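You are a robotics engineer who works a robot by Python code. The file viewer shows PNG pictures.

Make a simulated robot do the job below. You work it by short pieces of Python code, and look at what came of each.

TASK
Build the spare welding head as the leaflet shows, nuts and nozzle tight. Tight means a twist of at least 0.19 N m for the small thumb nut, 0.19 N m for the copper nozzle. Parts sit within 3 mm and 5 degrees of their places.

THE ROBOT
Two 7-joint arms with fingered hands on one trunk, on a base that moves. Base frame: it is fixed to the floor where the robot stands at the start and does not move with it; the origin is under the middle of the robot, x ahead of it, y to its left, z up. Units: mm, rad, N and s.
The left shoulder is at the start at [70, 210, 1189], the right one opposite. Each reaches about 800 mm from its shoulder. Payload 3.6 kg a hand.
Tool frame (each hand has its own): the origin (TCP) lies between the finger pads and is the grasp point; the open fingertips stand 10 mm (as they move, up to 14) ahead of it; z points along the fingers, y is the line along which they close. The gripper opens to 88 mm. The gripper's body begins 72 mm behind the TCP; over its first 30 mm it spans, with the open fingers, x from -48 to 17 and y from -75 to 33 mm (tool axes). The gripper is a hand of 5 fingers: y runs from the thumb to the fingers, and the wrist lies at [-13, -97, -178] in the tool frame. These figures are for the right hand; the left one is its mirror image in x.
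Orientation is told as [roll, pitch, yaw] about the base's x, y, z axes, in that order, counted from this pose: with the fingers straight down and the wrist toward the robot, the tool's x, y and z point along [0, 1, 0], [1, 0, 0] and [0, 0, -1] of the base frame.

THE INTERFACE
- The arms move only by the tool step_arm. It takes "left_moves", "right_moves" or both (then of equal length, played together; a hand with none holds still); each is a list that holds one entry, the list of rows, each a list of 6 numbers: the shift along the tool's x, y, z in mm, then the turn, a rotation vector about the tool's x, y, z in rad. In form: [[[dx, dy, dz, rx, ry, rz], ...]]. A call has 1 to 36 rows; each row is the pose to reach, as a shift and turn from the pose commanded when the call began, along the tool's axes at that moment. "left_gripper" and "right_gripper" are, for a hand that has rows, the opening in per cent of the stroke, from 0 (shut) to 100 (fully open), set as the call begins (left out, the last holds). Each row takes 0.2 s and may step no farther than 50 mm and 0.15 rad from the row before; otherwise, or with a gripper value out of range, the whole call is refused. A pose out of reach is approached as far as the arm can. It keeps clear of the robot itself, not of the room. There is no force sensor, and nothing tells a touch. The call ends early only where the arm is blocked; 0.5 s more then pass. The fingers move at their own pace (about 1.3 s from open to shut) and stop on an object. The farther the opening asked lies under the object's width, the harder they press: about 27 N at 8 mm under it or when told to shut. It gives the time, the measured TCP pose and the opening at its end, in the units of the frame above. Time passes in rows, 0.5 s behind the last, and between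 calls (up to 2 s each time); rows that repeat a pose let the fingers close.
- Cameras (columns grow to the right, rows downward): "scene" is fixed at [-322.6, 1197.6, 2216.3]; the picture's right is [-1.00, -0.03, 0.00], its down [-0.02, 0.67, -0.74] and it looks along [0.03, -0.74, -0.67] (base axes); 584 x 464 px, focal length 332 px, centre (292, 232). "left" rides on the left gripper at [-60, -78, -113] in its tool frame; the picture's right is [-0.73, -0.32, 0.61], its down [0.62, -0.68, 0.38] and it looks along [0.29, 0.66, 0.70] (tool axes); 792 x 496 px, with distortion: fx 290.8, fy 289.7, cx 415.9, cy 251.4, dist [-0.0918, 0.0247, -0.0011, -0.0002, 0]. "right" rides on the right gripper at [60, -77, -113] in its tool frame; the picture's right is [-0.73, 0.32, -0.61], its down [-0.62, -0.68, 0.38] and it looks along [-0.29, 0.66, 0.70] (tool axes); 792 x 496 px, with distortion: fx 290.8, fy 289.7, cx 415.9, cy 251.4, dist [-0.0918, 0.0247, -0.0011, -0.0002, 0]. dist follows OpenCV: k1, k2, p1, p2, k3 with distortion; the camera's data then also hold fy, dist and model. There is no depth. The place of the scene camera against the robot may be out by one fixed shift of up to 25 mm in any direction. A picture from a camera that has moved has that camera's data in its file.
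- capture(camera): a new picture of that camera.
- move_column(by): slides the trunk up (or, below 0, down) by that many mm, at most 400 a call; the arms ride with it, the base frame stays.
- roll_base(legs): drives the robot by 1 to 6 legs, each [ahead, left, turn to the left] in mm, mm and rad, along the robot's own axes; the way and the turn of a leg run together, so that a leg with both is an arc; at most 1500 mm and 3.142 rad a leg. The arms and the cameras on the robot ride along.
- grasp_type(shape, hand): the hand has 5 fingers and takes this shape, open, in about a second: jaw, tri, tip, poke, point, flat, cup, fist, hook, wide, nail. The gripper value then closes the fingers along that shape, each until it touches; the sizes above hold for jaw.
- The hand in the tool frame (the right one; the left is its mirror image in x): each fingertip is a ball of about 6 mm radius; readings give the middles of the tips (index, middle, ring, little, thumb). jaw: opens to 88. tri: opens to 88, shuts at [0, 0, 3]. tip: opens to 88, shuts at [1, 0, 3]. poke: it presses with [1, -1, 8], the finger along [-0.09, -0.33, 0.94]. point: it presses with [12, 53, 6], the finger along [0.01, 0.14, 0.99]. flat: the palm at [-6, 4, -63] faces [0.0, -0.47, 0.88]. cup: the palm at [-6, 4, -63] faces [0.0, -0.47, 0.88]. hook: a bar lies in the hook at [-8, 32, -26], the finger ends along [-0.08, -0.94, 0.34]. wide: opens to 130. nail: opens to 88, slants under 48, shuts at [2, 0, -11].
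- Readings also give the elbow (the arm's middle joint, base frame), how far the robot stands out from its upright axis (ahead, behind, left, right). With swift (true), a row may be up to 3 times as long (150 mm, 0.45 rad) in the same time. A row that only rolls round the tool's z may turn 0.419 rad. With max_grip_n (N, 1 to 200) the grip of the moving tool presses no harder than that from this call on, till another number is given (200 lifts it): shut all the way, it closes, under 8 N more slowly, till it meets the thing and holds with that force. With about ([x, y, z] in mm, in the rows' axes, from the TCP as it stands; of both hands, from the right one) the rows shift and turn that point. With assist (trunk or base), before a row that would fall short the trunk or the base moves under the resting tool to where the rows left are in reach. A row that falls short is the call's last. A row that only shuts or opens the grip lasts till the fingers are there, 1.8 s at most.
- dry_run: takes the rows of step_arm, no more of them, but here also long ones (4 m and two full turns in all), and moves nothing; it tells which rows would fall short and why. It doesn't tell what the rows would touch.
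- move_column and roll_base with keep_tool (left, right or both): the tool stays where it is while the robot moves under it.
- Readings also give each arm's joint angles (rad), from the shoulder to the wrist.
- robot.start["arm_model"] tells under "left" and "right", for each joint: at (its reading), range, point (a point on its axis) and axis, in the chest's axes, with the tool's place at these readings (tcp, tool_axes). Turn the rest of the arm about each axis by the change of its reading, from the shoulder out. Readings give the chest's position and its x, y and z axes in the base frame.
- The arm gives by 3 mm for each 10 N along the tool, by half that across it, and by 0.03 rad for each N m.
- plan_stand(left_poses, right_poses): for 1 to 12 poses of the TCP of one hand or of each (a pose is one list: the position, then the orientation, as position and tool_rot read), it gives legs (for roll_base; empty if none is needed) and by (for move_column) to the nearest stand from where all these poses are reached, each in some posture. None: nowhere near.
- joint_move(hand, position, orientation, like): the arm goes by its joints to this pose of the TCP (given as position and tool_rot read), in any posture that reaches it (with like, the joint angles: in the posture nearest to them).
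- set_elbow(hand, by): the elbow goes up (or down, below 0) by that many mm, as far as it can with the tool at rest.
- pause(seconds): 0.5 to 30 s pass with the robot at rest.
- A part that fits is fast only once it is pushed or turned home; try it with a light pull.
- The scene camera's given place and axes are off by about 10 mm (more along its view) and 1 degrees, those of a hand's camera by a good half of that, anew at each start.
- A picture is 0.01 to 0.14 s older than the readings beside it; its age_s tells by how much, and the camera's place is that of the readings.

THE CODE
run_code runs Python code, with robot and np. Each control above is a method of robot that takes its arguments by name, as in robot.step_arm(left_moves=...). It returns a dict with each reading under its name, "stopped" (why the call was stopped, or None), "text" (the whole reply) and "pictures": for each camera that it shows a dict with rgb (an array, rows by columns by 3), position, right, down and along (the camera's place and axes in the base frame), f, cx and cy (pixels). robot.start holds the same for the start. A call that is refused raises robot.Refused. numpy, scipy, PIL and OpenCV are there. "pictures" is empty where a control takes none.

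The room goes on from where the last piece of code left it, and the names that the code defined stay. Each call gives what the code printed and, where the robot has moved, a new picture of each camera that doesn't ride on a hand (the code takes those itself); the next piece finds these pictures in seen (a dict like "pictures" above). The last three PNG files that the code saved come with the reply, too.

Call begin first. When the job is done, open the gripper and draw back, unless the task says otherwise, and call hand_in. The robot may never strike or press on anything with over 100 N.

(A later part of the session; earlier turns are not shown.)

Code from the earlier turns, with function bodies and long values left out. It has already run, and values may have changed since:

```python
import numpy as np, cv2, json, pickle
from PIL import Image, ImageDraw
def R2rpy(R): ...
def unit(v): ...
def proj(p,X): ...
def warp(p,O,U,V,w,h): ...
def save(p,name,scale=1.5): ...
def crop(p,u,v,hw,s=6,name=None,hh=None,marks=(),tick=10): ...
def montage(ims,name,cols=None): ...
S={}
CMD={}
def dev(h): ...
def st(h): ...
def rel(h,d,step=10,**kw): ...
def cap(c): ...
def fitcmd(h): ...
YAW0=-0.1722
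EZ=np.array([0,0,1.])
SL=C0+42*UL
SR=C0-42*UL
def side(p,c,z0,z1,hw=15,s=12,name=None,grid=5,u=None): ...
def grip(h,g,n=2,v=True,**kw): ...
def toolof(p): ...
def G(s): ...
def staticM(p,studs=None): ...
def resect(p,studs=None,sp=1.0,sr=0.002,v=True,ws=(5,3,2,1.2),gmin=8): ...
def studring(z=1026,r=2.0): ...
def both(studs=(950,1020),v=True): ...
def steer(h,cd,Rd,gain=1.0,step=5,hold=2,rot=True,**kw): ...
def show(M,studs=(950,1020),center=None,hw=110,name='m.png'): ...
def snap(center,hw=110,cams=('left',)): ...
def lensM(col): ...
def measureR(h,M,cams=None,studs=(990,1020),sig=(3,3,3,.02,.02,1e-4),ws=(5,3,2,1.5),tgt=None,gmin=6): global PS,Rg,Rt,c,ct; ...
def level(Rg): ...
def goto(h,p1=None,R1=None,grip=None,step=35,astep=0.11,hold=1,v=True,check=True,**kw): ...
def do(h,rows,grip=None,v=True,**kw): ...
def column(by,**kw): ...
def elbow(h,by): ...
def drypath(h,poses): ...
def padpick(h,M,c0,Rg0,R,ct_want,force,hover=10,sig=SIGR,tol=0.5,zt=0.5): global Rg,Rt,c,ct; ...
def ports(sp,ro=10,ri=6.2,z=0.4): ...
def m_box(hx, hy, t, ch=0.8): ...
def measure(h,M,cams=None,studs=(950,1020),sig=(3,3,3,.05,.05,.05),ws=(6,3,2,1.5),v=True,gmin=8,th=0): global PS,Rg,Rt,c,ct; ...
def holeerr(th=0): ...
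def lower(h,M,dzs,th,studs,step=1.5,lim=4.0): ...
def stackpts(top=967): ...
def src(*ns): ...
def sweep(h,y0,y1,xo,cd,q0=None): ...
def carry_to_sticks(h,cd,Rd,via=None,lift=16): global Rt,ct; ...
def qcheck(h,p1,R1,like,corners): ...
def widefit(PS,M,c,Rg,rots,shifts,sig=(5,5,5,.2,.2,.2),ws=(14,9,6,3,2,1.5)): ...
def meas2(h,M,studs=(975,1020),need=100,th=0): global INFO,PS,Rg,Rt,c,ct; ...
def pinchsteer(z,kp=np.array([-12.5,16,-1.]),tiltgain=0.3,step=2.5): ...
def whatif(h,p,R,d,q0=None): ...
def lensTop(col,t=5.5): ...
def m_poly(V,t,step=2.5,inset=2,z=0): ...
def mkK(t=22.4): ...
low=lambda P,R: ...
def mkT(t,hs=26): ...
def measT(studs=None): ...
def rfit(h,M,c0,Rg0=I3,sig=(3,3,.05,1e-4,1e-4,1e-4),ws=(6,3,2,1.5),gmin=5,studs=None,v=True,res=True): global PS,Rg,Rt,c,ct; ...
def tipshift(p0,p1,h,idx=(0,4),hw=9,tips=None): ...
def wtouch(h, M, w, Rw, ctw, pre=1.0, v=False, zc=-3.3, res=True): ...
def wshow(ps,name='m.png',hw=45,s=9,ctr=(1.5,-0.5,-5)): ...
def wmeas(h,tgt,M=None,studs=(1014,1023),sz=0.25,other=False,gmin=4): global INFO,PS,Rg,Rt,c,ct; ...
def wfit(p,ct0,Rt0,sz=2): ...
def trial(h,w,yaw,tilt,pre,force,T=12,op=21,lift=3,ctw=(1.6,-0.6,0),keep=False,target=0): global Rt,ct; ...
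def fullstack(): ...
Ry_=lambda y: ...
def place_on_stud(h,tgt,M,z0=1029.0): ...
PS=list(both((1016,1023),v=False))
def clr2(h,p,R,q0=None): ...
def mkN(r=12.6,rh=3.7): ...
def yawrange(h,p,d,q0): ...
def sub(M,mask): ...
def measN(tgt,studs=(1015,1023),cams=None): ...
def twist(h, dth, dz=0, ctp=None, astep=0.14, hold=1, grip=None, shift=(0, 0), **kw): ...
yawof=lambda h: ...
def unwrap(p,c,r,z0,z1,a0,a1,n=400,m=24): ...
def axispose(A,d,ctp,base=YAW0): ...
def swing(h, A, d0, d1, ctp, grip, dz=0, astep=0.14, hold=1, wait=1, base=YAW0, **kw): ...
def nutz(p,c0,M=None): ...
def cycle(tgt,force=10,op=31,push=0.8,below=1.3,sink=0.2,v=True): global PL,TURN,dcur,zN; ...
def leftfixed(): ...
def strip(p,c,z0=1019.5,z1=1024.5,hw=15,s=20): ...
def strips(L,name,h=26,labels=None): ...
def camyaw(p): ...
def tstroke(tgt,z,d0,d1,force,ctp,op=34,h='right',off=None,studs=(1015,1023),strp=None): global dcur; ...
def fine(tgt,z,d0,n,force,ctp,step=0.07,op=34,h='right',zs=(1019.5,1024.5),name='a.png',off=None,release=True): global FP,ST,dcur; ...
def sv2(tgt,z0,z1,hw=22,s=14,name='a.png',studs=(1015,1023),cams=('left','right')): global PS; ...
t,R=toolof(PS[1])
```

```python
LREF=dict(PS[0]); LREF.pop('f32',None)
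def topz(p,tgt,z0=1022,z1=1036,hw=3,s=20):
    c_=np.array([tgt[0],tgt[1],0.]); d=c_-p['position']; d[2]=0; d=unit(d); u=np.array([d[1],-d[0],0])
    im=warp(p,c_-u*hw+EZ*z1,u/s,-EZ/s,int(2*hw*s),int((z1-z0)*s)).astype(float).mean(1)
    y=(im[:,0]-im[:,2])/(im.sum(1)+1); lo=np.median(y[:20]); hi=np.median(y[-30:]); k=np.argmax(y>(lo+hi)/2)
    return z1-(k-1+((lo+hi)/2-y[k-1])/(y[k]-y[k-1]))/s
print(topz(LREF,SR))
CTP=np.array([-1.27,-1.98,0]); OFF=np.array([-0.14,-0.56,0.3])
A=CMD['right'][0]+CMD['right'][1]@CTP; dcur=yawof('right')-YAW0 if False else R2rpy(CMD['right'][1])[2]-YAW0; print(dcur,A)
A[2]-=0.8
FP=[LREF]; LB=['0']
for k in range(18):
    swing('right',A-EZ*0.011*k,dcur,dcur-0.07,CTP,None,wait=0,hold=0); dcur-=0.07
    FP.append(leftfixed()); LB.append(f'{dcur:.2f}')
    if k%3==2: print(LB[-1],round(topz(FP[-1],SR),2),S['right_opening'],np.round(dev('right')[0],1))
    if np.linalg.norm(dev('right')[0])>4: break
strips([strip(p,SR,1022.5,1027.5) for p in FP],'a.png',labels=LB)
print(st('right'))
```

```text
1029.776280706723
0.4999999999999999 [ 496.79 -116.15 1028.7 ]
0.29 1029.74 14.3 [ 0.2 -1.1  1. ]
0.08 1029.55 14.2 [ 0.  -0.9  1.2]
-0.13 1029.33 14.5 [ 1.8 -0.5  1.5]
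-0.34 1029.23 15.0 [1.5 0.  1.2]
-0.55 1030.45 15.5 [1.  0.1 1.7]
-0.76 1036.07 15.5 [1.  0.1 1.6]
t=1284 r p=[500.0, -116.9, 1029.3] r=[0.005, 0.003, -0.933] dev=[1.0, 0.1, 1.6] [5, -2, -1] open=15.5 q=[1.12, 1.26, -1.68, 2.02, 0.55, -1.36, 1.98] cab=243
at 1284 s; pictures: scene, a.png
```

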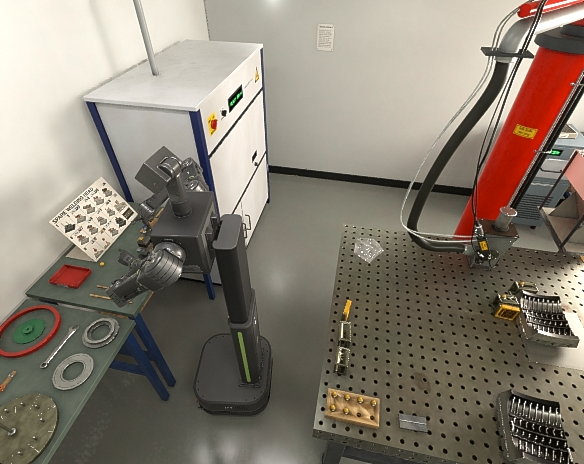

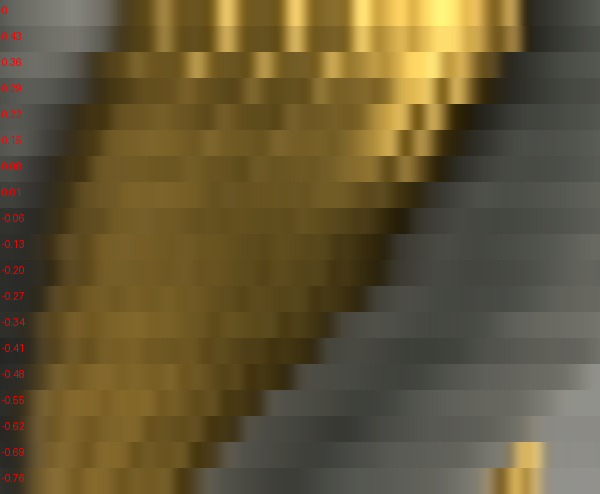

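```python
CT2=np.array([-1.2,0.3,0]); TURN=1.26; OPN=[]; LOG=[]
def cyc(tgt,z,d0,d1,force=10,op=32,ctp=None,dz=-1.0,zs=(1022,1036),h='right'):
    global dcur,TURN
    ctp=CT2 if ctp is None else ctp
    A=np.r_[tgt[:2],z]-OFF
    swing(h,A,dcur,d0,ctp,op/0.88,hold=1); dcur=d0
    p=leftfixed(); OPN.append(p); zt=topz(p,tgt,*zs); LOG.append((TURN,zt))
    swing(h,A,d0,d1,ctp,0,dz=dz,hold=1,max_grip_n=force); dcur=d1; TURN+=d0-d1
    print(f"t={S['t']} before: turn={LOG[-1][0]:.1f} top={zt:.2f}; after: o={S[h+'_opening']} dev",np.round(dev(h)[0],1),[S[h+'_fingertips'][i][:2] for i in (0,1,4)])
    return zt
zt=1029.5
for k in range(5):
    zt=cyc(SR,zt+0.4-0.25-1.3,0.8,-0.7)
    if S['right_opening']<11: break
strips([strip(p,SR,1022.5,1027.5) for p in OPN],'a.png')
montage([side(p,SR,1008,1036,hw=18,s=10) for p in OPN],'b.png',cols=3)
```

```text
t=1291.9 before: turn=1.3 top=1029.72; after: o=17.9 dev [ 0.5 -0.2  0.3] [[7.9, 12.0], [-8.3, 13.6], [0.2, -16.4]]
t=1299.3 before: turn=2.8 top=1029.65; after: o=16.6 dev [0.5 0.5 0.5] [[8.1, 12.5], [-7.1, 15.2], [-0.5, -16.1]]
t=1306.4 before: turn=4.3 top=1029.19; after: o=18.7 dev [0.8 0.8 0. ] [[7.2, 12.2], [-7.3, 14.8], [-1.0, -16.5]]
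t=1313.9 before: turn=5.8 top=1028.97; after: o=15.7 dev [1.6 0.2 1.2] [[7.8, 13.4], [-6.6, 14.4], [-0.9, -17.1]]
t=1321.0 before: turn=7.3 top=1028.70; after: o=17.4 dev [ 1.  -0.6  0.9] [[8.5, 12.0], [-8.3, 15.7], [0.5, -16.2]]
at 1321 s; pictures: scene, a.png, b.png
```

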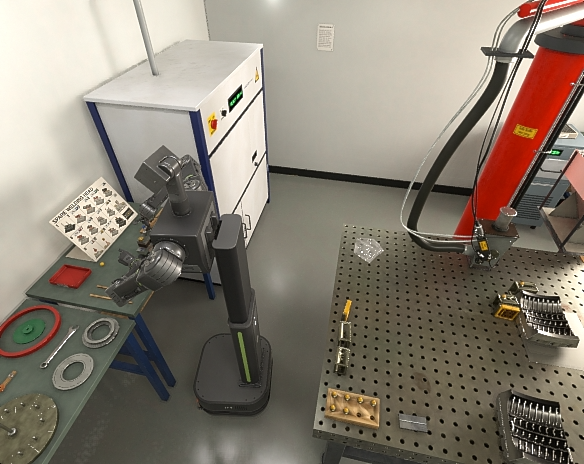

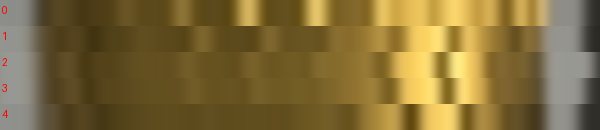

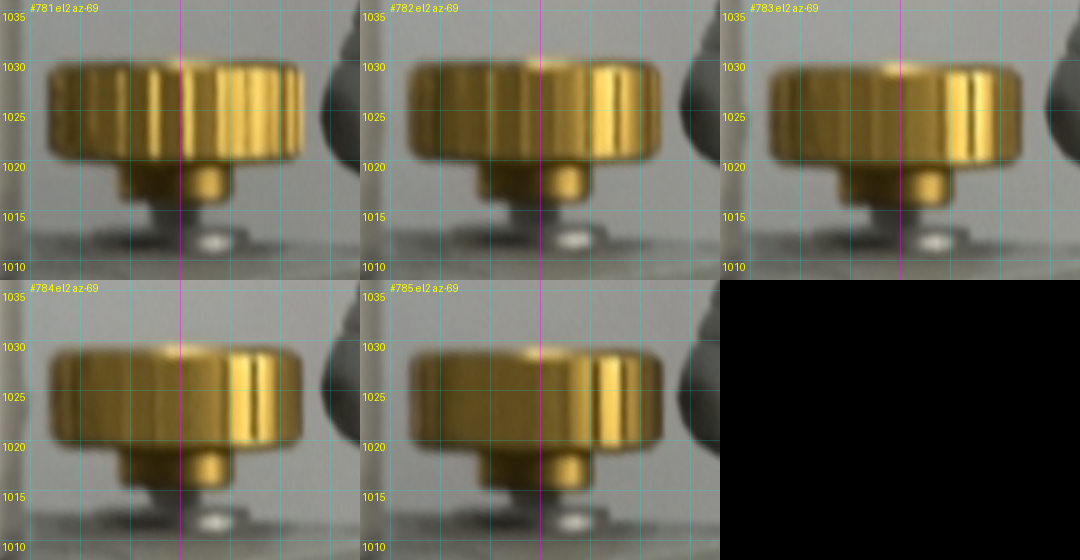

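```python
montage([side(p,SL,1008,1036,hw=18,s=10) for p in [LREF]+OPN],'b.png',cols=3)
```

```text
at 1321 s; pictures: b.png
```

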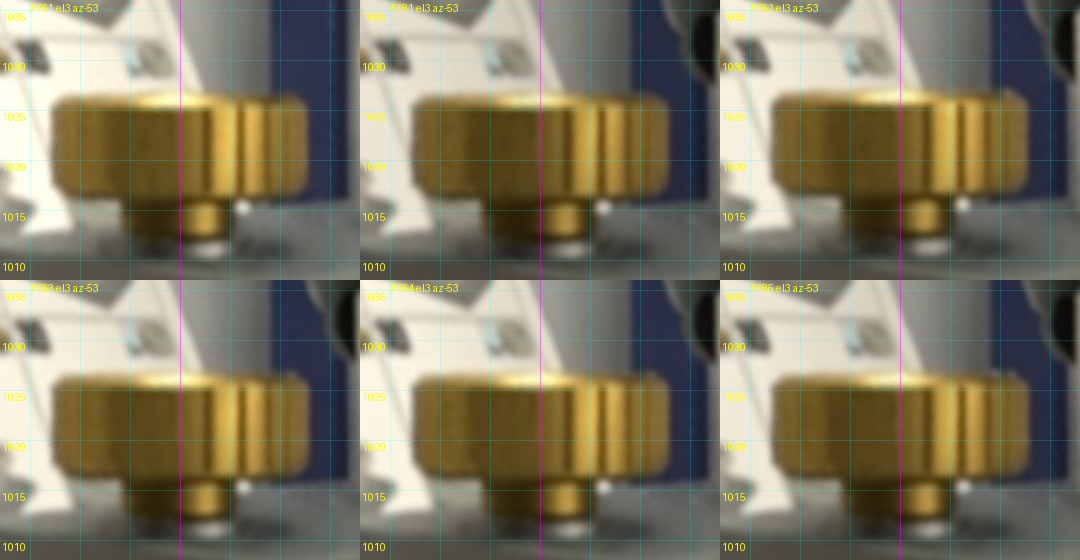

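```python
print('nut1 top',topz(OPN[-1],SL,1021,1027.9))
for k in range(9):
    zt=cyc(SR,zt+0.4-0.25-1.3,0.8,-0.7)
    if S['right_opening']<13: break
strips([strip(p,SR,1020.5,1025.5) for p in OPN],'a.png')
montage([side(p,SR,1008,1036,hw=18,s=10) for p in OPN[-6:]],'b.png',cols=3)
```

```text
nut1 top 1025.3720094106584
t=1328.8 before: turn=8.8 top=1028.32; after: o=17.3 dev [ 0.9 -0.7 -0.4] [[8.0, 12.7], [-8.4, 14.5], [-0.8, -16.2]]
t=1336.1 before: turn=10.3 top=1028.27; after: o=17.9 dev [ 1.8  0.3 -0.2] [[7.2, 12.4], [-7.9, 14.1], [-0.5, -17.1]]
t=1343.6 before: turn=11.8 top=1028.28; after: o=18.3 dev [1.  0.1 0.3] [[7.8, 11.9], [-7.7, 14.9], [-1.3, -16.3]]
t=1351.2 before: turn=13.3 top=1027.88; after: o=18.3 dev [ 1.2 -0.3 -0.4] [[7.1, 13.7], [-7.9, 15.7], [-2.4, -15.6]]
t=1358.5 before: turn=14.8 top=1027.66; after: o=18.4 dev [ 0.8 -1.3 -0.1] [[7.6, 13.0], [-7.5, 14.3], [-1.1, -16.9]]
t=1366.0 before: turn=16.3 top=1027.38; after: o=18.6 dev [0.5 1.2 0.9] [[7.2, 12.9], [-7.6, 14.9], [0.0, -16.3]]
t=1373.6 before: turn=17.8 top=1027.05; after: o=17.9 dev [ 1.   0.  -0.1] [[7.6, 12.0], [-7.0, 15.2], [-0.7, -17.3]]
t=1381.2 before: turn=19.3 top=1026.76; after: o=16.3 dev [ 0.9 -0.2  1.9] [[7.9, 10.0], [-7.5, 13.0], [-2.1, -14.2]]
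t=1388.6 before: turn=20.8 top=1026.62; after: o=12.3 dev [ 2.6  1.3 -0. ] [[7.4, 8.2], [-7.1, 11.7], [0.5, -12.1]]
at 1389 s; pictures: scene, a.png, b.png
```

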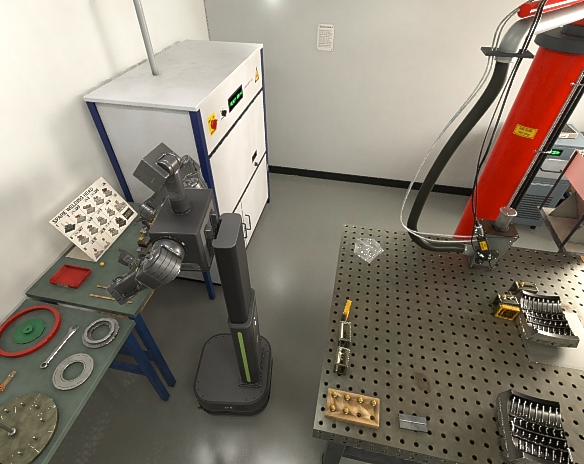

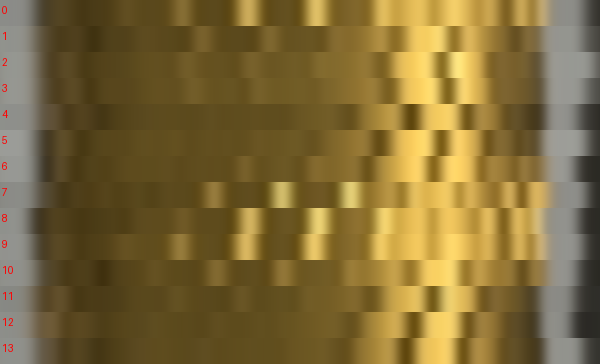

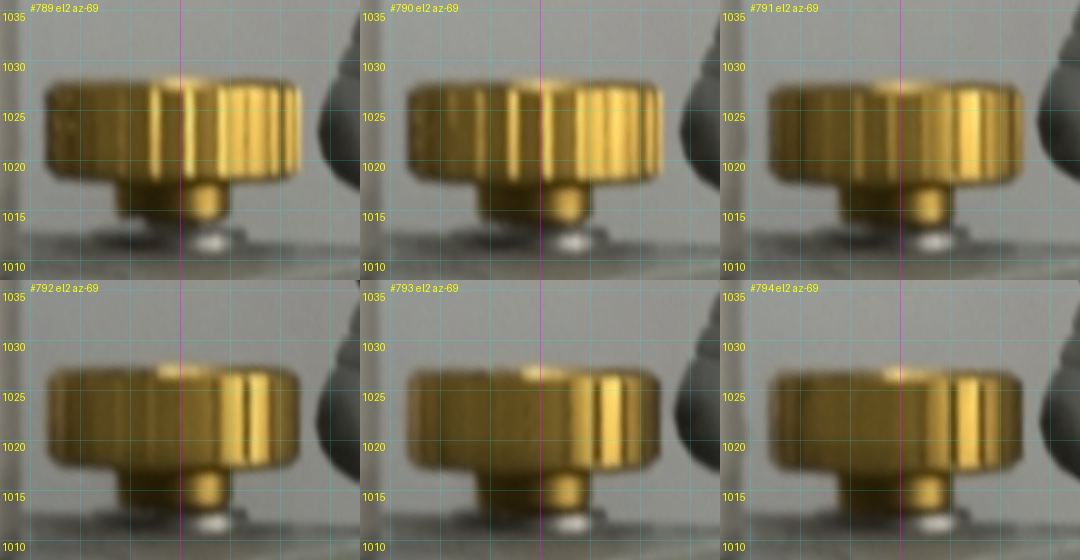

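```python
CT2=np.array([-1.5,0.6,0])
fine(SR,1024.6,0.85,6,14,CT2,step=0.08,zs=(1019,1024),name='a.png')
fine(SR,1024.6,0.85,6,19,CT2,step=0.08,zs=(1019,1024),name='b.png')
```

```text
shut o=19.3 shift [-0.2 -0.3 -0.1] rot [ 1.4 -0.2  1.2] [[7.3, 13.0, 3.8], [-7.0, 14.6, 2.7], [1.5, -16.4, 2.6]]
0.77 o=16.7 shift [-0.2  0.1 -0.4] rot [6.9 2.3 3.2] [[7.6, 11.3, 4.1], [-8.3, 14.4, 3.0], [-1.1, -17.2, 2.2]]
0.69 o=16.3 shift [-0.2  0.1 -0.4] rot [10.  -3.5 -3.8] [[7.6, 11.3, 4.1], [-8.3, 14.4, 3.0], [-1.1, -17.2, 2.2]]
0.61 o=16.1 shift [-0.5 -0.2 -0.7] rot [ 7.9 -5.1  0.2] [[7.6, 11.3, 4.1], [-8.3, 14.4, 3.0], [-1.1, -17.2, 2.2]]
0.53 o=16.0 shift [-0.6 -0.  -0.5] rot [ 6.1 -2.   0.2] [[7.6, 11.3, 4.1], [-8.3, 14.4, 3.0], [0.8, -16.3, 3.6]]
0.45 o=16.0 shift [-1.  -0.1 -0.3] rot [ 5.4 -0.5  3.2] [[7.6, 11.3, 4.1], [-8.3, 14.4, 3.0], [0.8, -16.3, 3.6]]
0.37 o=15.9 shift [-0.8 -0.2 -2.3] rot [7.1 0.4 3.2] [[7.6, 11.3, 4.1], [-8.3, 14.4, 3.0], [0.8, -16.3, 3.6]]
open o=31.1 shift [-0.7  0.2 -2.6] rot [ 5.5 -2.   3.2] [[6.2, 23.4, 3.8], [-7.0, 23.0, 3.4], [1.0, -23.9, 3.3]]
shut o=13.4 shift [ 0.1 -0.6  0.3] rot [1.7 2.7 4.2] [[7.0, 12.5, 4.1], [-8.5, 13.7, 3.2], [0.6, -15.4, 2.8]]
0.77 o=12.7 shift [ 0.2 -0.3  0.1] rot [ 4.7 -1.6  0.2] [[7.9, 11.7, 4.1], [-6.8, 14.5, 3.7], [-1.8, -15.7, 3.2]]
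0.69 o=13.2 shift [ 0.2 -0.2  0.2] rot [7.4 3.1 6.2] [[6.6, 11.6, 4.1], [-6.8, 14.5, 3.7], [-2.5, -15.9, 3.6]]
0.61 o=13.1 shift [-0.2 -0.2  0.1] rot [ 7.4 -6.4  2.2] [[7.3, 12.1, 3.7], [-6.8, 14.5, 3.7], [-0.9, -15.3, 2.6]]
0.53 o=13.1 shift [-0.1 -0.3  0.3] rot [ 5.7 -1.   4.2] [[7.3, 12.1, 3.7], [-6.8, 14.5, 3.7], [-0.9, -15.3, 2.6]]
0.45 o=12.7 shift [-0.1 -0.4  0.4] rot [4.5 2.3 2.2] [[7.3, 12.1, 3.7], [-6.8, 14.5, 3.7], [-0.9, -15.3, 2.6]]
0.37 o=12.1 shift [-0.3  1.4  0.5] rot [-2.   4.7  2.2] [[7.3, 12.1, 3.7], [-6.8, 14.5, 3.7], [0.5, -16.0, 3.0]]
open o=33.2 shift [-0.6  1.4  0.2] rot [-3.5  2.3  4.2] [[7.9, 21.8, 4.1], [-7.5, 22.4, 2.7], [-0.5, -24.2, 3.0]]
at 1410 s; pictures: scene, a.png, b.png
```

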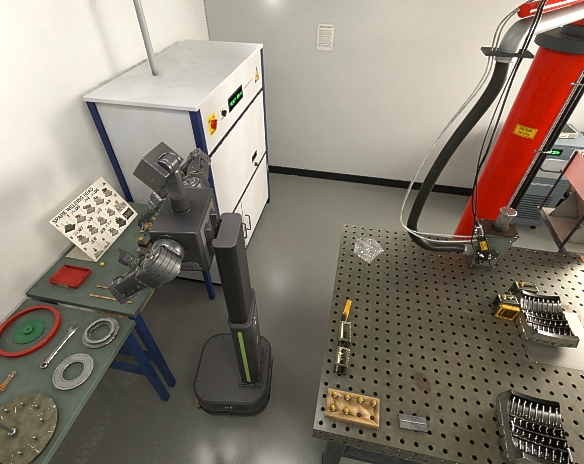

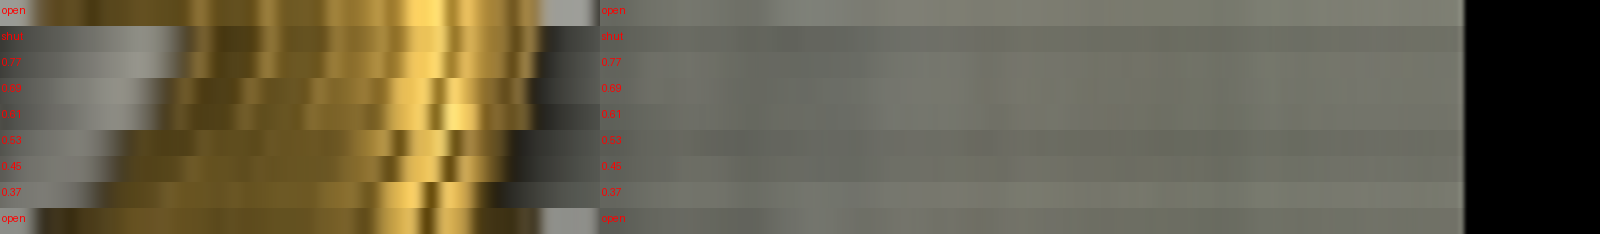

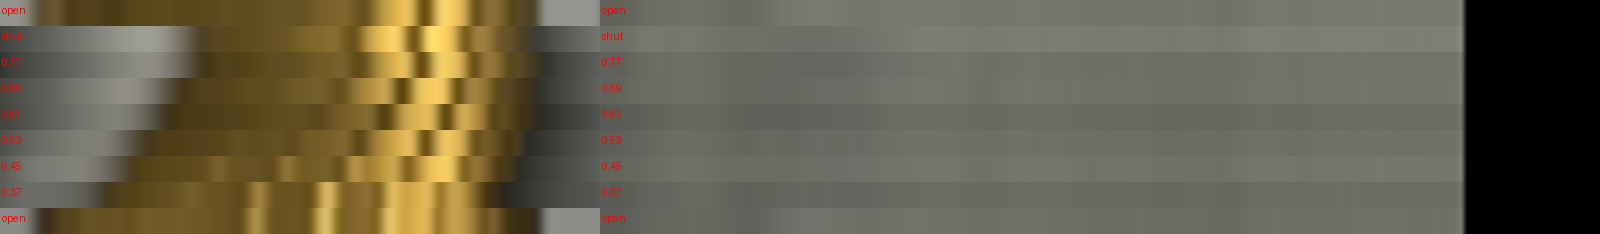

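```python
def fine(tgt,z,d0,n,force,ctp,step=0.08,op=34,h='right',zs=(1019.5,1024.5),name='a.png',off=None,release=True,ref=None,lim=4):
    global dcur,FP
    A=np.r_[tgt[:2],z]-(OFF if off is None else off)
    swing(h,A,dcur,d0,ctp,op/0.88,hold=1); dcur=d0
    FP=[leftfixed()]; LB=['open']; dv0=dev(h); TX=['']
    grip(h,0,2,v=False,max_grip_n=force)
    def rep(lab):
        FP.append(leftfixed()); LB.append(lab); f=S[h+'_fingertips']; s_=CMD[h][1].T@(dev(h)[0]-dv0[0])
        TX.append(f"o={S[h+'_opening']:.1f} sh=({s_[0]:.1f},{s_[1]:.1f},{s_[2]:.1f}) yaw={dev(h)[1][2]*1e3:.0f} i=({f[0][0]:.1f},{f[0][1]:.1f}) m=({f[1][0]:.1f},{f[1][1]:.1f}) t=({f[4][0]:.1f},{f[4][1]:.1f})")
    rep('shut')
    for k in range(n):
        swing(h,A,dcur,dcur-step,ctp,None,wait=0,hold=0); dcur-=step; rep(f'{dcur:.2f}')
        if np.linalg.norm(dev(h)[0]-dv0[0])>lim: break
    if release: grip(h,op/0.88,1,v=False); rep('open')
    a=strips([strip(p,tgt,*zs) for p in FP],None,labels=LB)
    im=Image.new('RGB',(a.width+480,a.height)); im.paste(a,(0,0)); dr=ImageDraw.Draw(im)
    for k,t_ in enumerate(TX): dr.text((a.width+4,k*26+6),t_,fill=(255,255,255))
    dr.text((a.width+4,6),f"F={force} t={S['t']}",fill=(255,255,0))
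    if name: im.save(name)
    return im
IM=[]
for k in range(3):
    IM.append(fine(SR,1024.6,0.85,7,19,CT2,zs=(1019,1024),name=None)); print(topz(FP[0],SR,1021,1035))
montage(IM,'a.png',cols=1)
side(FP[-1],SR,1006,1036,hw=20,s=16,name='b.png')
```

```text
1026.5163431037065
1026.3790950285832
1026.3009219644637
at 1440 s; pictures: scene, a.png, b.png
```

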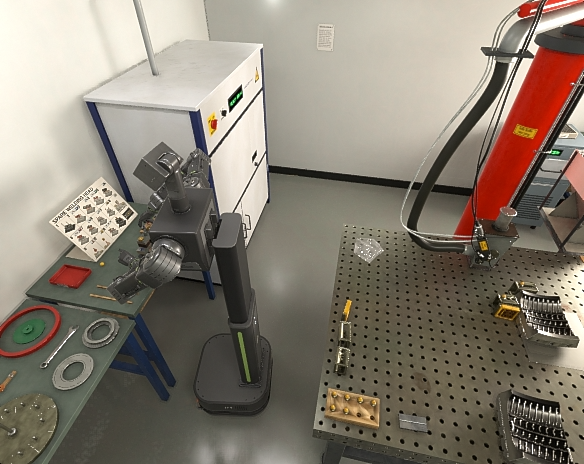

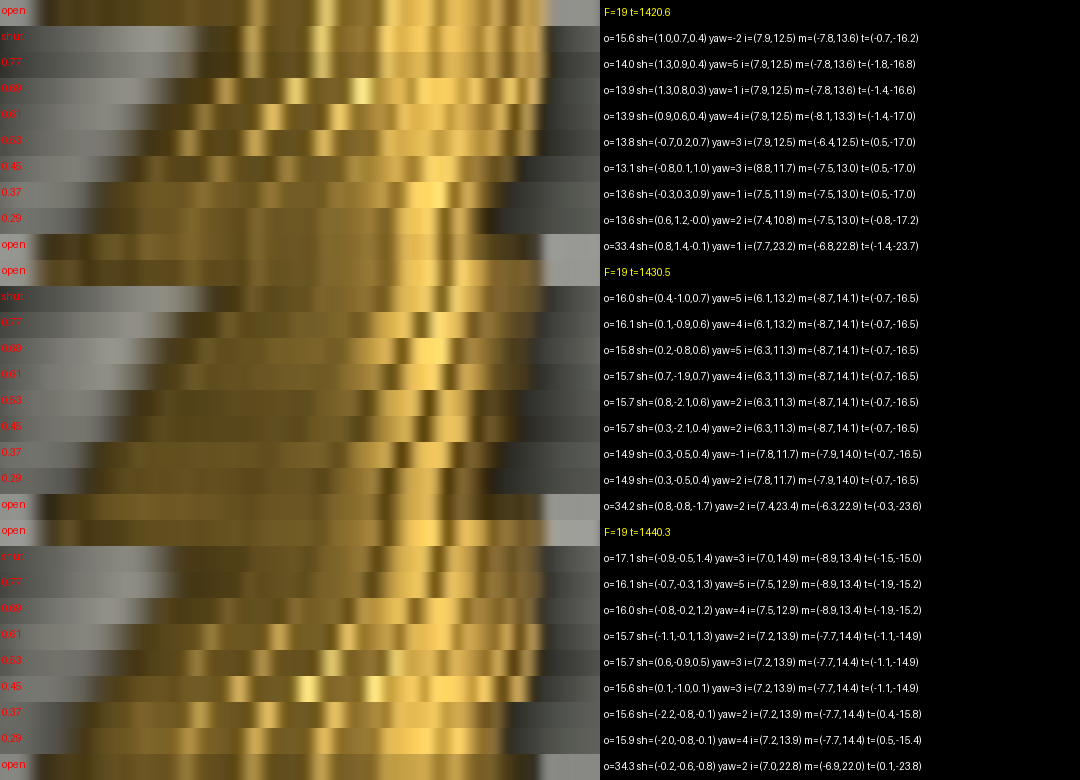

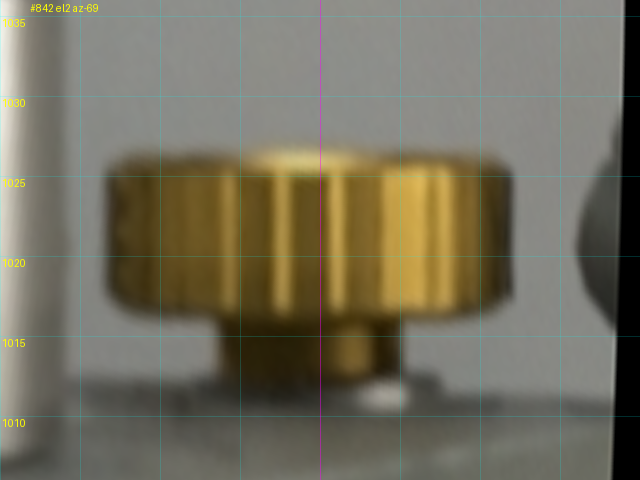

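```python
IM=[]
for k in range(4):
    IM.append(fine(SR,1024.4,0.85,7,19,CT2,zs=(1019,1024),name=None)); print(topz(FP[0],SR,1021,1035))
montage(IM,'a.png',cols=1)
side(FP[-1],SR,1006,1036,hw=20,s=16,name='b.png')
```

```text
1026.2364607014426
1026.1277868581365
1026.126753306049
1026.040186476247
at 1481 s; pictures: scene, a.png, b.png
```

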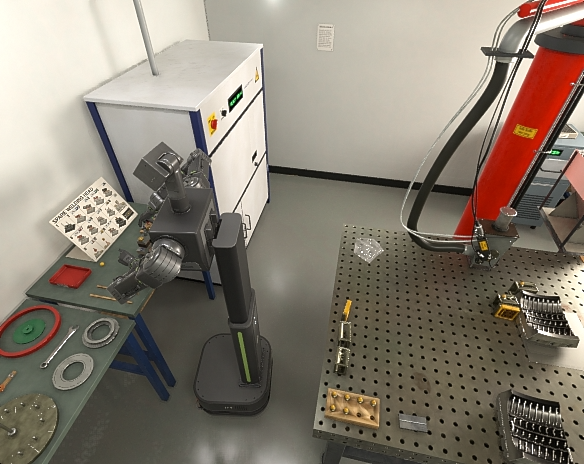

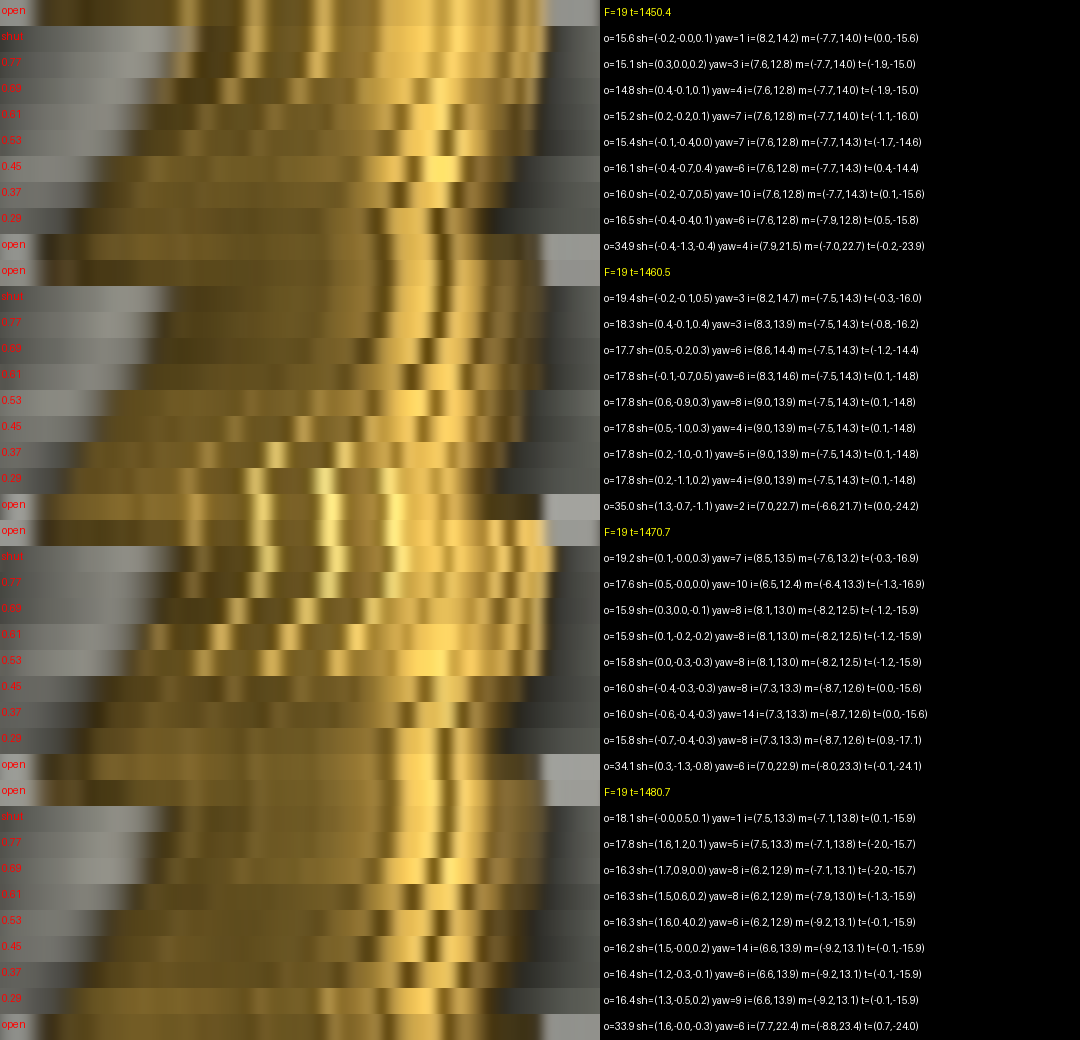

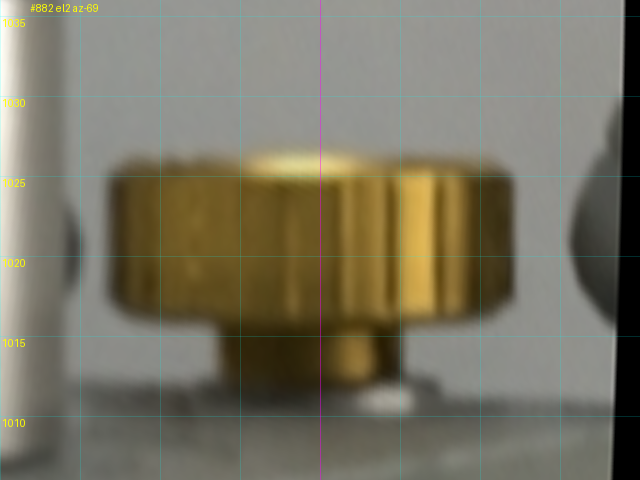

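```python
IM=[]
for k in range(3):
    IM.append(fine(SR,1024.2,0.85,7,19,CT2,zs=(1019,1024),name=None)); print(topz(FP[0],SR,1021,1035))
montage(IM,'a.png',cols=1)
montage([side(FP[-1],SR,1006,1036,hw=20,s=16),side(FP[-1],SL,1006,1036,hw=20,s=16)],'b.png')
```

```text
1025.9286884709109
1026.0470094984744
1025.820203331334
at 1511 s; pictures: scene, a.png, b.png
```

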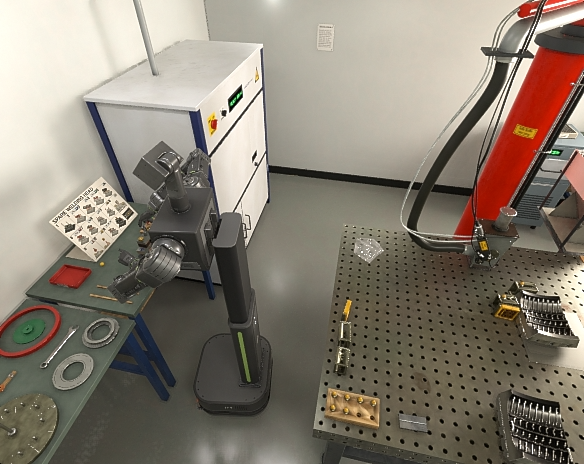

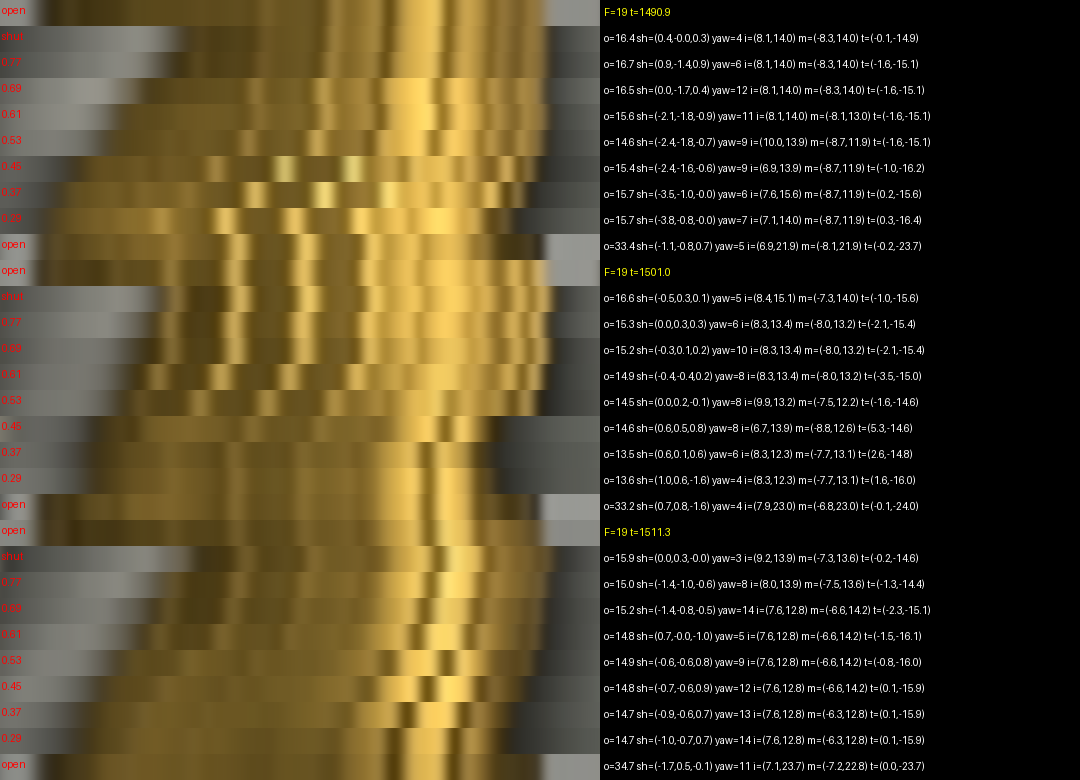

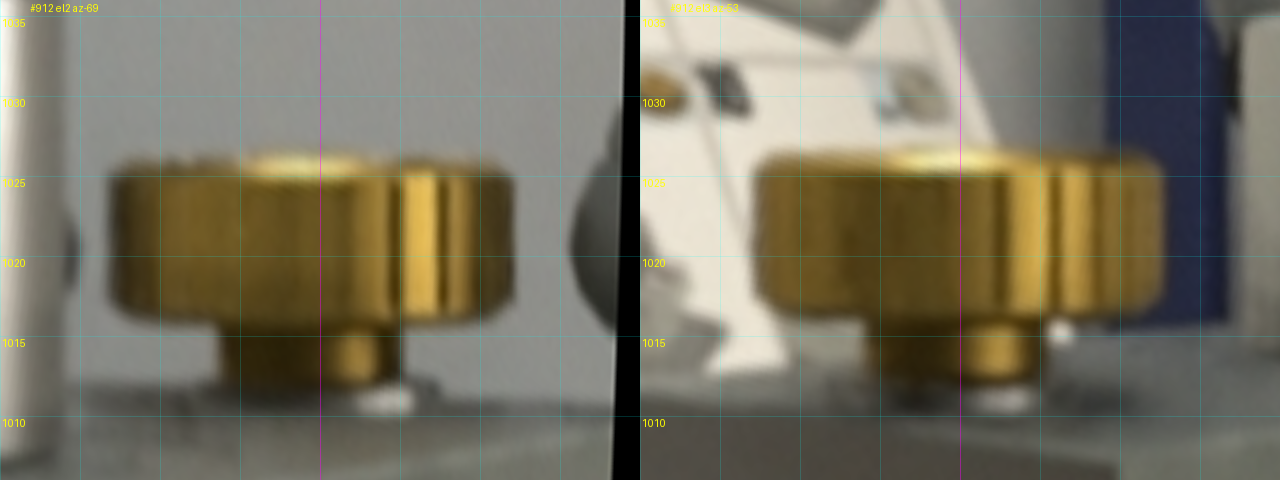

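```python
CMD['right']=fitcmd('right')
IM=[]
for k in range(3):
    IM.append(fine(SR,1024.2,0.85,7,19,CT2,zs=(1019,1024),name=None)); print(topz(FP[0],SR,1021,1035))
montage(IM,'a.png',cols=1)
montage([side(FP[-1],SR,1006,1036,hw=20,s=16),side(FP[-1],SL,1006,1036,hw=20,s=16)],'b.png')
```

```text
right cmd-meas [-1.09 -0.38  0.1 ] [-3.29  2.82 -4.4 ] rms 0.4580998488543828
1025.7597852247623
1023.046539063886
LARGE DEV t=1542 r p=[500.4, -108.4, 1024.1] r=[0.003, 0.001, 0.131] dev=[4.4, 6.3, 0.2] [3, 1, 13] open=13.5 q=[1.33, 1.44, -2.0, 1.92, 0.61, -0.44, 0.98] cab=219
Traceback (most recent call last):
  File "code248", line 4, in <module>
    IM.append(fine(SR,1024.2,0.85,7,19,CT2,zs=(1019,1024),name=None)); print(topz(FP[0],SR,1021,1035))
              ~~~~^^^^^^^^^^^^^^^^^^^^^^^^^^^^^^^^^^^^^^^^^^^^^^^^^^
  File "code245", line 12, in fine
    swing(h,A,dcur,dcur-step,ctp,None,wait=0,hold=0); dcur-=step; rep(f'{dcur:.2f}')
    ~~~~~^^^^^^^^^^^^^^^^^^^^^^^^^^^^^^^^^^^^^^^^^^^
  File "code206", line 16, in swing
    if np.linalg.norm(dev(h)[0])>6: raise Stop('large deviation '+st(h))
                                    ^^^^^^^^^^^^^^^^^^^^^^^^^^^^^^^^^^^^
Stop: large deviation t=1542 r p=[500.4, -108.4, 1024.1] r=[0.003, 0.001, 0.131] dev=[4.4, 6.3, 0.2] [3, 1, 13] open=13.5 q=[1.33, 1.44, -2.0, 1.92, 0.61, -0.44, 0.98] cab=219
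at 1542 s; pictures: scene
```

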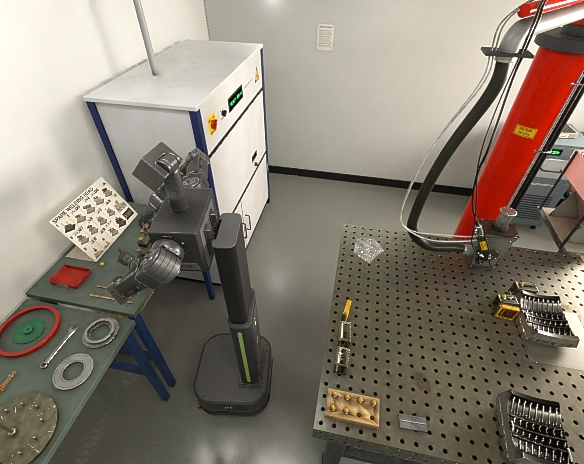

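```python
dcur=R2rpy(CMD['right'][1])[2]-YAW0
pl=leftfixed(); pr=cap('right'); print(S['right_fingertips'])
grip('right',34/0.88,1); print(st('right'))
pl2=leftfixed(); pr2=resect(cap('right'),(1015,1023))
IM.append(strips([strip(p,SR,1019,1024) for p in FP+[pl,pl2]],None))
montage(IM,'a.png',cols=1)
u=proj(pr,np.array([[SR[0],SR[1],1022]]))[0]
montage([side(pl,SR,1000,1040,hw=22,s=12),crop(pr,u[0],u[1],48,s=5),side(pl2,SR,1000,1040,hw=22,s=12),crop(pr2,u[0],u[1],48,s=5)],'b.png',cols=2)
```

```text
[[5.9, 8.0, 2.1], [-8.4, 12.3, 1.6], [-21.4, -3.0, -55.2], [-31.2, -4.6, -59.4], [10.5, 1.4, -3.0]]
open 35.6 [[7.6, 22.0, 2.9], [-6.4, 22.8, 3.9], [-21.0, -5.6, -45.9], [-30.7, -7.5, -51.8], [0.1, -24.4, 1.8]] dev [ 0.3 -0.7  0.2]
t=1545 r p=[496.3, -115.4, 1024.1] r=[0.004, -0.001, 0.122] dev=[0.3, -0.7, 0.2] [4, -1, 4] open=35.6 q=[1.33, 1.44, -2.0, 1.92, 0.61, -0.45, 0.99] cab=220
 resect right [1.23 0.43 0.05] [-3.33  4.42  0.97] {'n': 424, 'inl': 223, 'med': 0.45, 'bias': 0.32}
at 1545 s; pictures: scene, a.png, b.png
```

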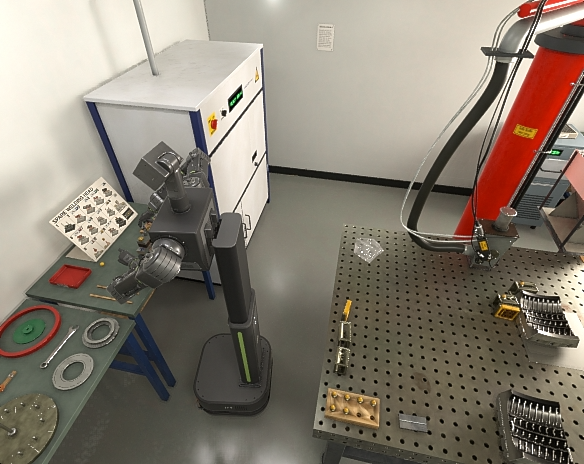

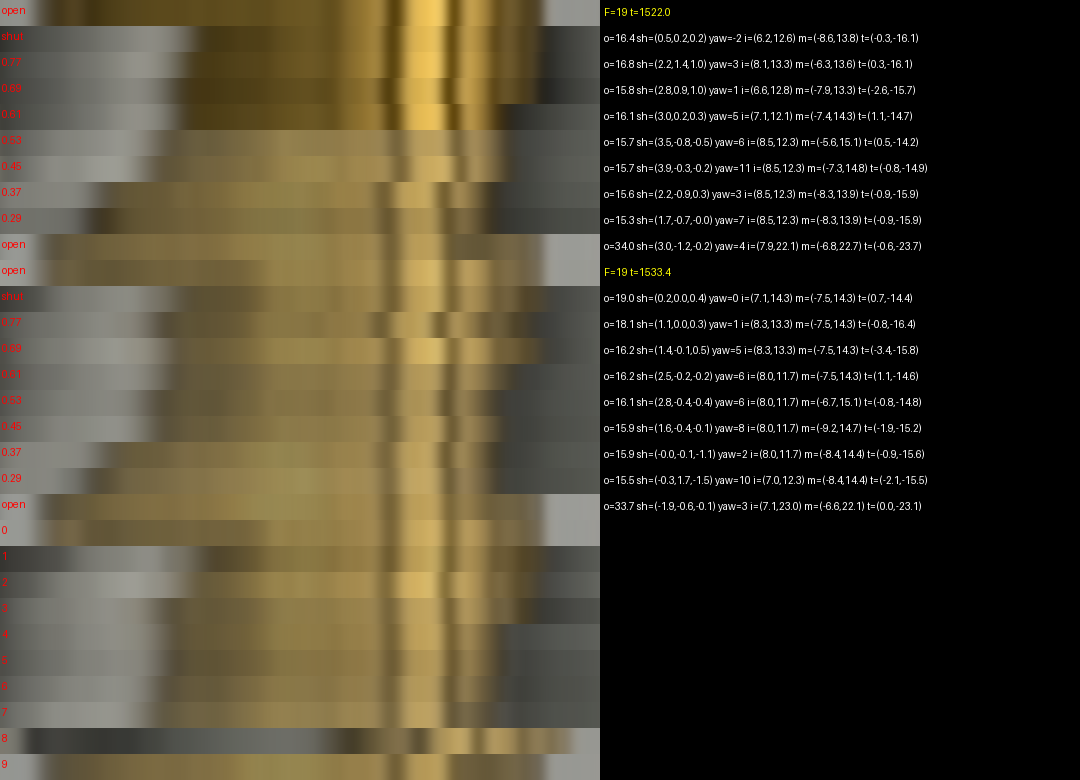

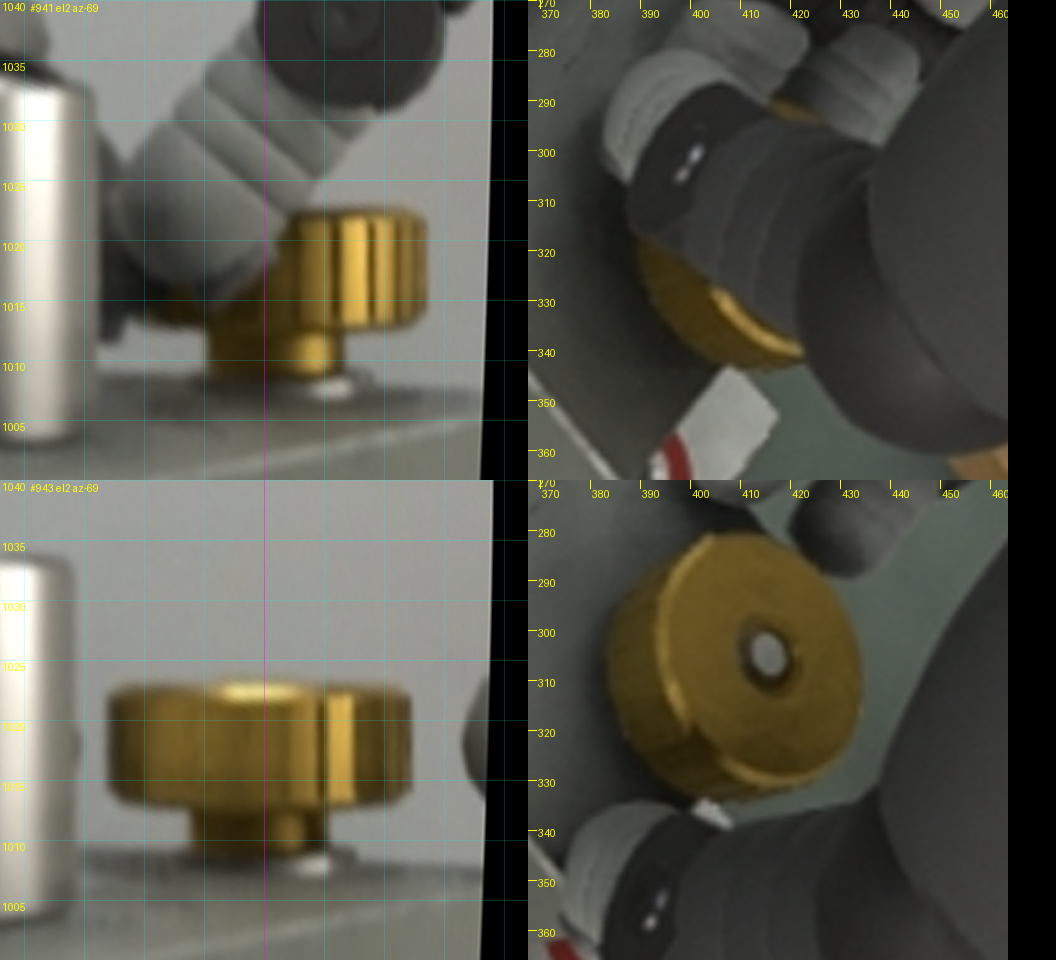

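```python
def recentre(tgt,z,d0,ctp,op=34,h='right',n=2,studs=(1015,1023)):
    global dcur,OFF
    for k in range(n):
        A=np.r_[tgt[:2],z]-OFF
        swing(h,A,dcur,d0,ctp,op/0.88,hold=1); dcur=d0
        p=resect(cap(h),studs,v=False); t,R=toolof(p); e=t+R@ctp-np.r_[tgt[:2],z]; print('centre err',e)
        if np.linalg.norm(e)<0.6: break
        OFF=OFF+e*0.8
def newref():
    global LREF
    LREF=dict(resect(cap('left'),(1015,1023),v=False)); LREF.pop('f32',None)
CT2=np.array([-1.2,0.6,0])
recentre(SR,1024.2,0.85,CT2); newref(); print(OFF)
fine(SR,1024.2,0.85,5,26,CT2,zs=(1019,1024),name='a.png',lim=3.5)
montage([side(FP[-1],SR,1006,1036,hw=20,s=16),side(FP[-1],SL,1006,1036,hw=20,s=16)],'b.png')
```

```text
centre err [ 0.19 -0.52 -0.7 ]
centre err [ 0.06 -0.25 -0.63]
[ 0.06 -1.18 -0.77]
LARGE DEV t=1554 r p=[502.7, -108.1, 1025.5] r=[0.004, -0.002, 0.291] dev=[7.0, 6.5, 0.6] [4, -1, 13] open=9.1 q=[1.42, 1.44, -2.08, 1.88, 0.87, -0.34, 0.61] cab=219
Traceback (most recent call last):
  File "code250", line 14, in <module>
    fine(SR,1024.2,0.85,5,26,CT2,zs=(1019,1024),name='a.png',lim=3.5)
    ~~~~^^^^^^^^^^^^^^^^^^^^^^^^^^^^^^^^^^^^^^^^^^^^^^^^^^^^^^^^^^^^^
  File "code245", line 12, in fine
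    swing(h,A,dcur,dcur-step,ctp,None,wait=0,hold=0); dcur-=step; rep(f'{dcur:.2f}')
    ~~~~~^^^^^^^^^^^^^^^^^^^^^^^^^^^^^^^^^^^^^^^^^^^
  File "code206", line 16, in swing
    if np.linalg.norm(dev(h)[0])>6: raise Stop('large deviation '+st(h))
                                    ^^^^^^^^^^^^^^^^^^^^^^^^^^^^^^^^^^^^
Stop: large deviation t=1554 r p=[502.7, -108.1, 1025.5] r=[0.004, -0.002, 0.291] dev=[7.0, 6.5, 0.6] [4, -1, 13] open=9.1 q=[1.42, 1.44, -2.08, 1.88, 0.87, -0.34, 0.61] cab=219
at 1554 s; pictures: scene
```

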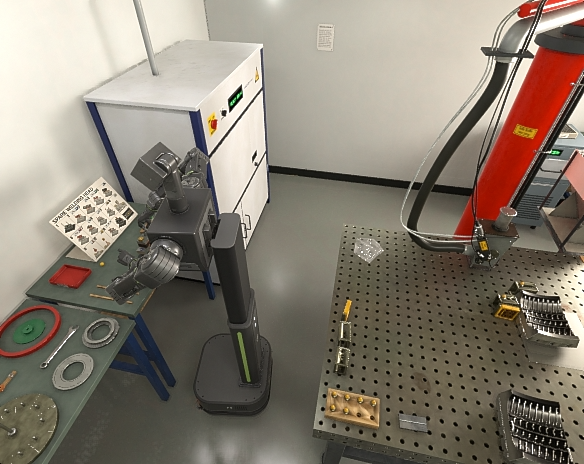

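```python
print(S['right_fingertips']); dcur=R2rpy(CMD['right'][1])[2]-YAW0
grip('right',36/0.88,1); print(st('right'))
pl2=leftfixed()
strips([strip(p,SR,1019,1024) for p in FP+[pl2]],'a.png')
rel('right',[0,0,40],step=10)
newref()
montage([side(LREF,SR,1006,1036,hw=20,s=16),side(LREF,SL,1006,1036,hw=20,s=16)],'b.png'); save(LREF,'c.png')
```

```text
[[0.7, 5.5, 2.4], [-10.9, 8.7, 1.5], [-20.6, -3.5, -55.0], [-30.7, -5.1, -57.8], [9.5, 9.0, -6.2]]
open 37.5 [[8.0, 24.1, 3.0], [-7.1, 23.3, 3.0], [-21.1, -6.2, -47.1], [-29.7, -6.7, -52.0], [-0.9, -25.2, 1.9]] dev [ 0.7 -1.3 -0.2]
t=1556 r p=[496.4, -115.9, 1024.7] r=[0.001, 0.001, 0.282] dev=[0.7, -1.3, -0.2] [1, 1, 4] open=37.5 q=[1.42, 1.44, -2.08, 1.87, 0.88, -0.34, 0.6] cab=219
t=1557 r p=[495.8, -114.7, 1065.2] r=[-0.001, 0.001, 0.282] dev=[0.1, -0.1, 0.3] [-1, 1, 4] open=37.5 q=[1.5, 1.52, -2.04, 1.96, 1.04, -0.46, 0.44] cab=211
at 1557 s; pictures: scene, a.png, b.png, c.png
```

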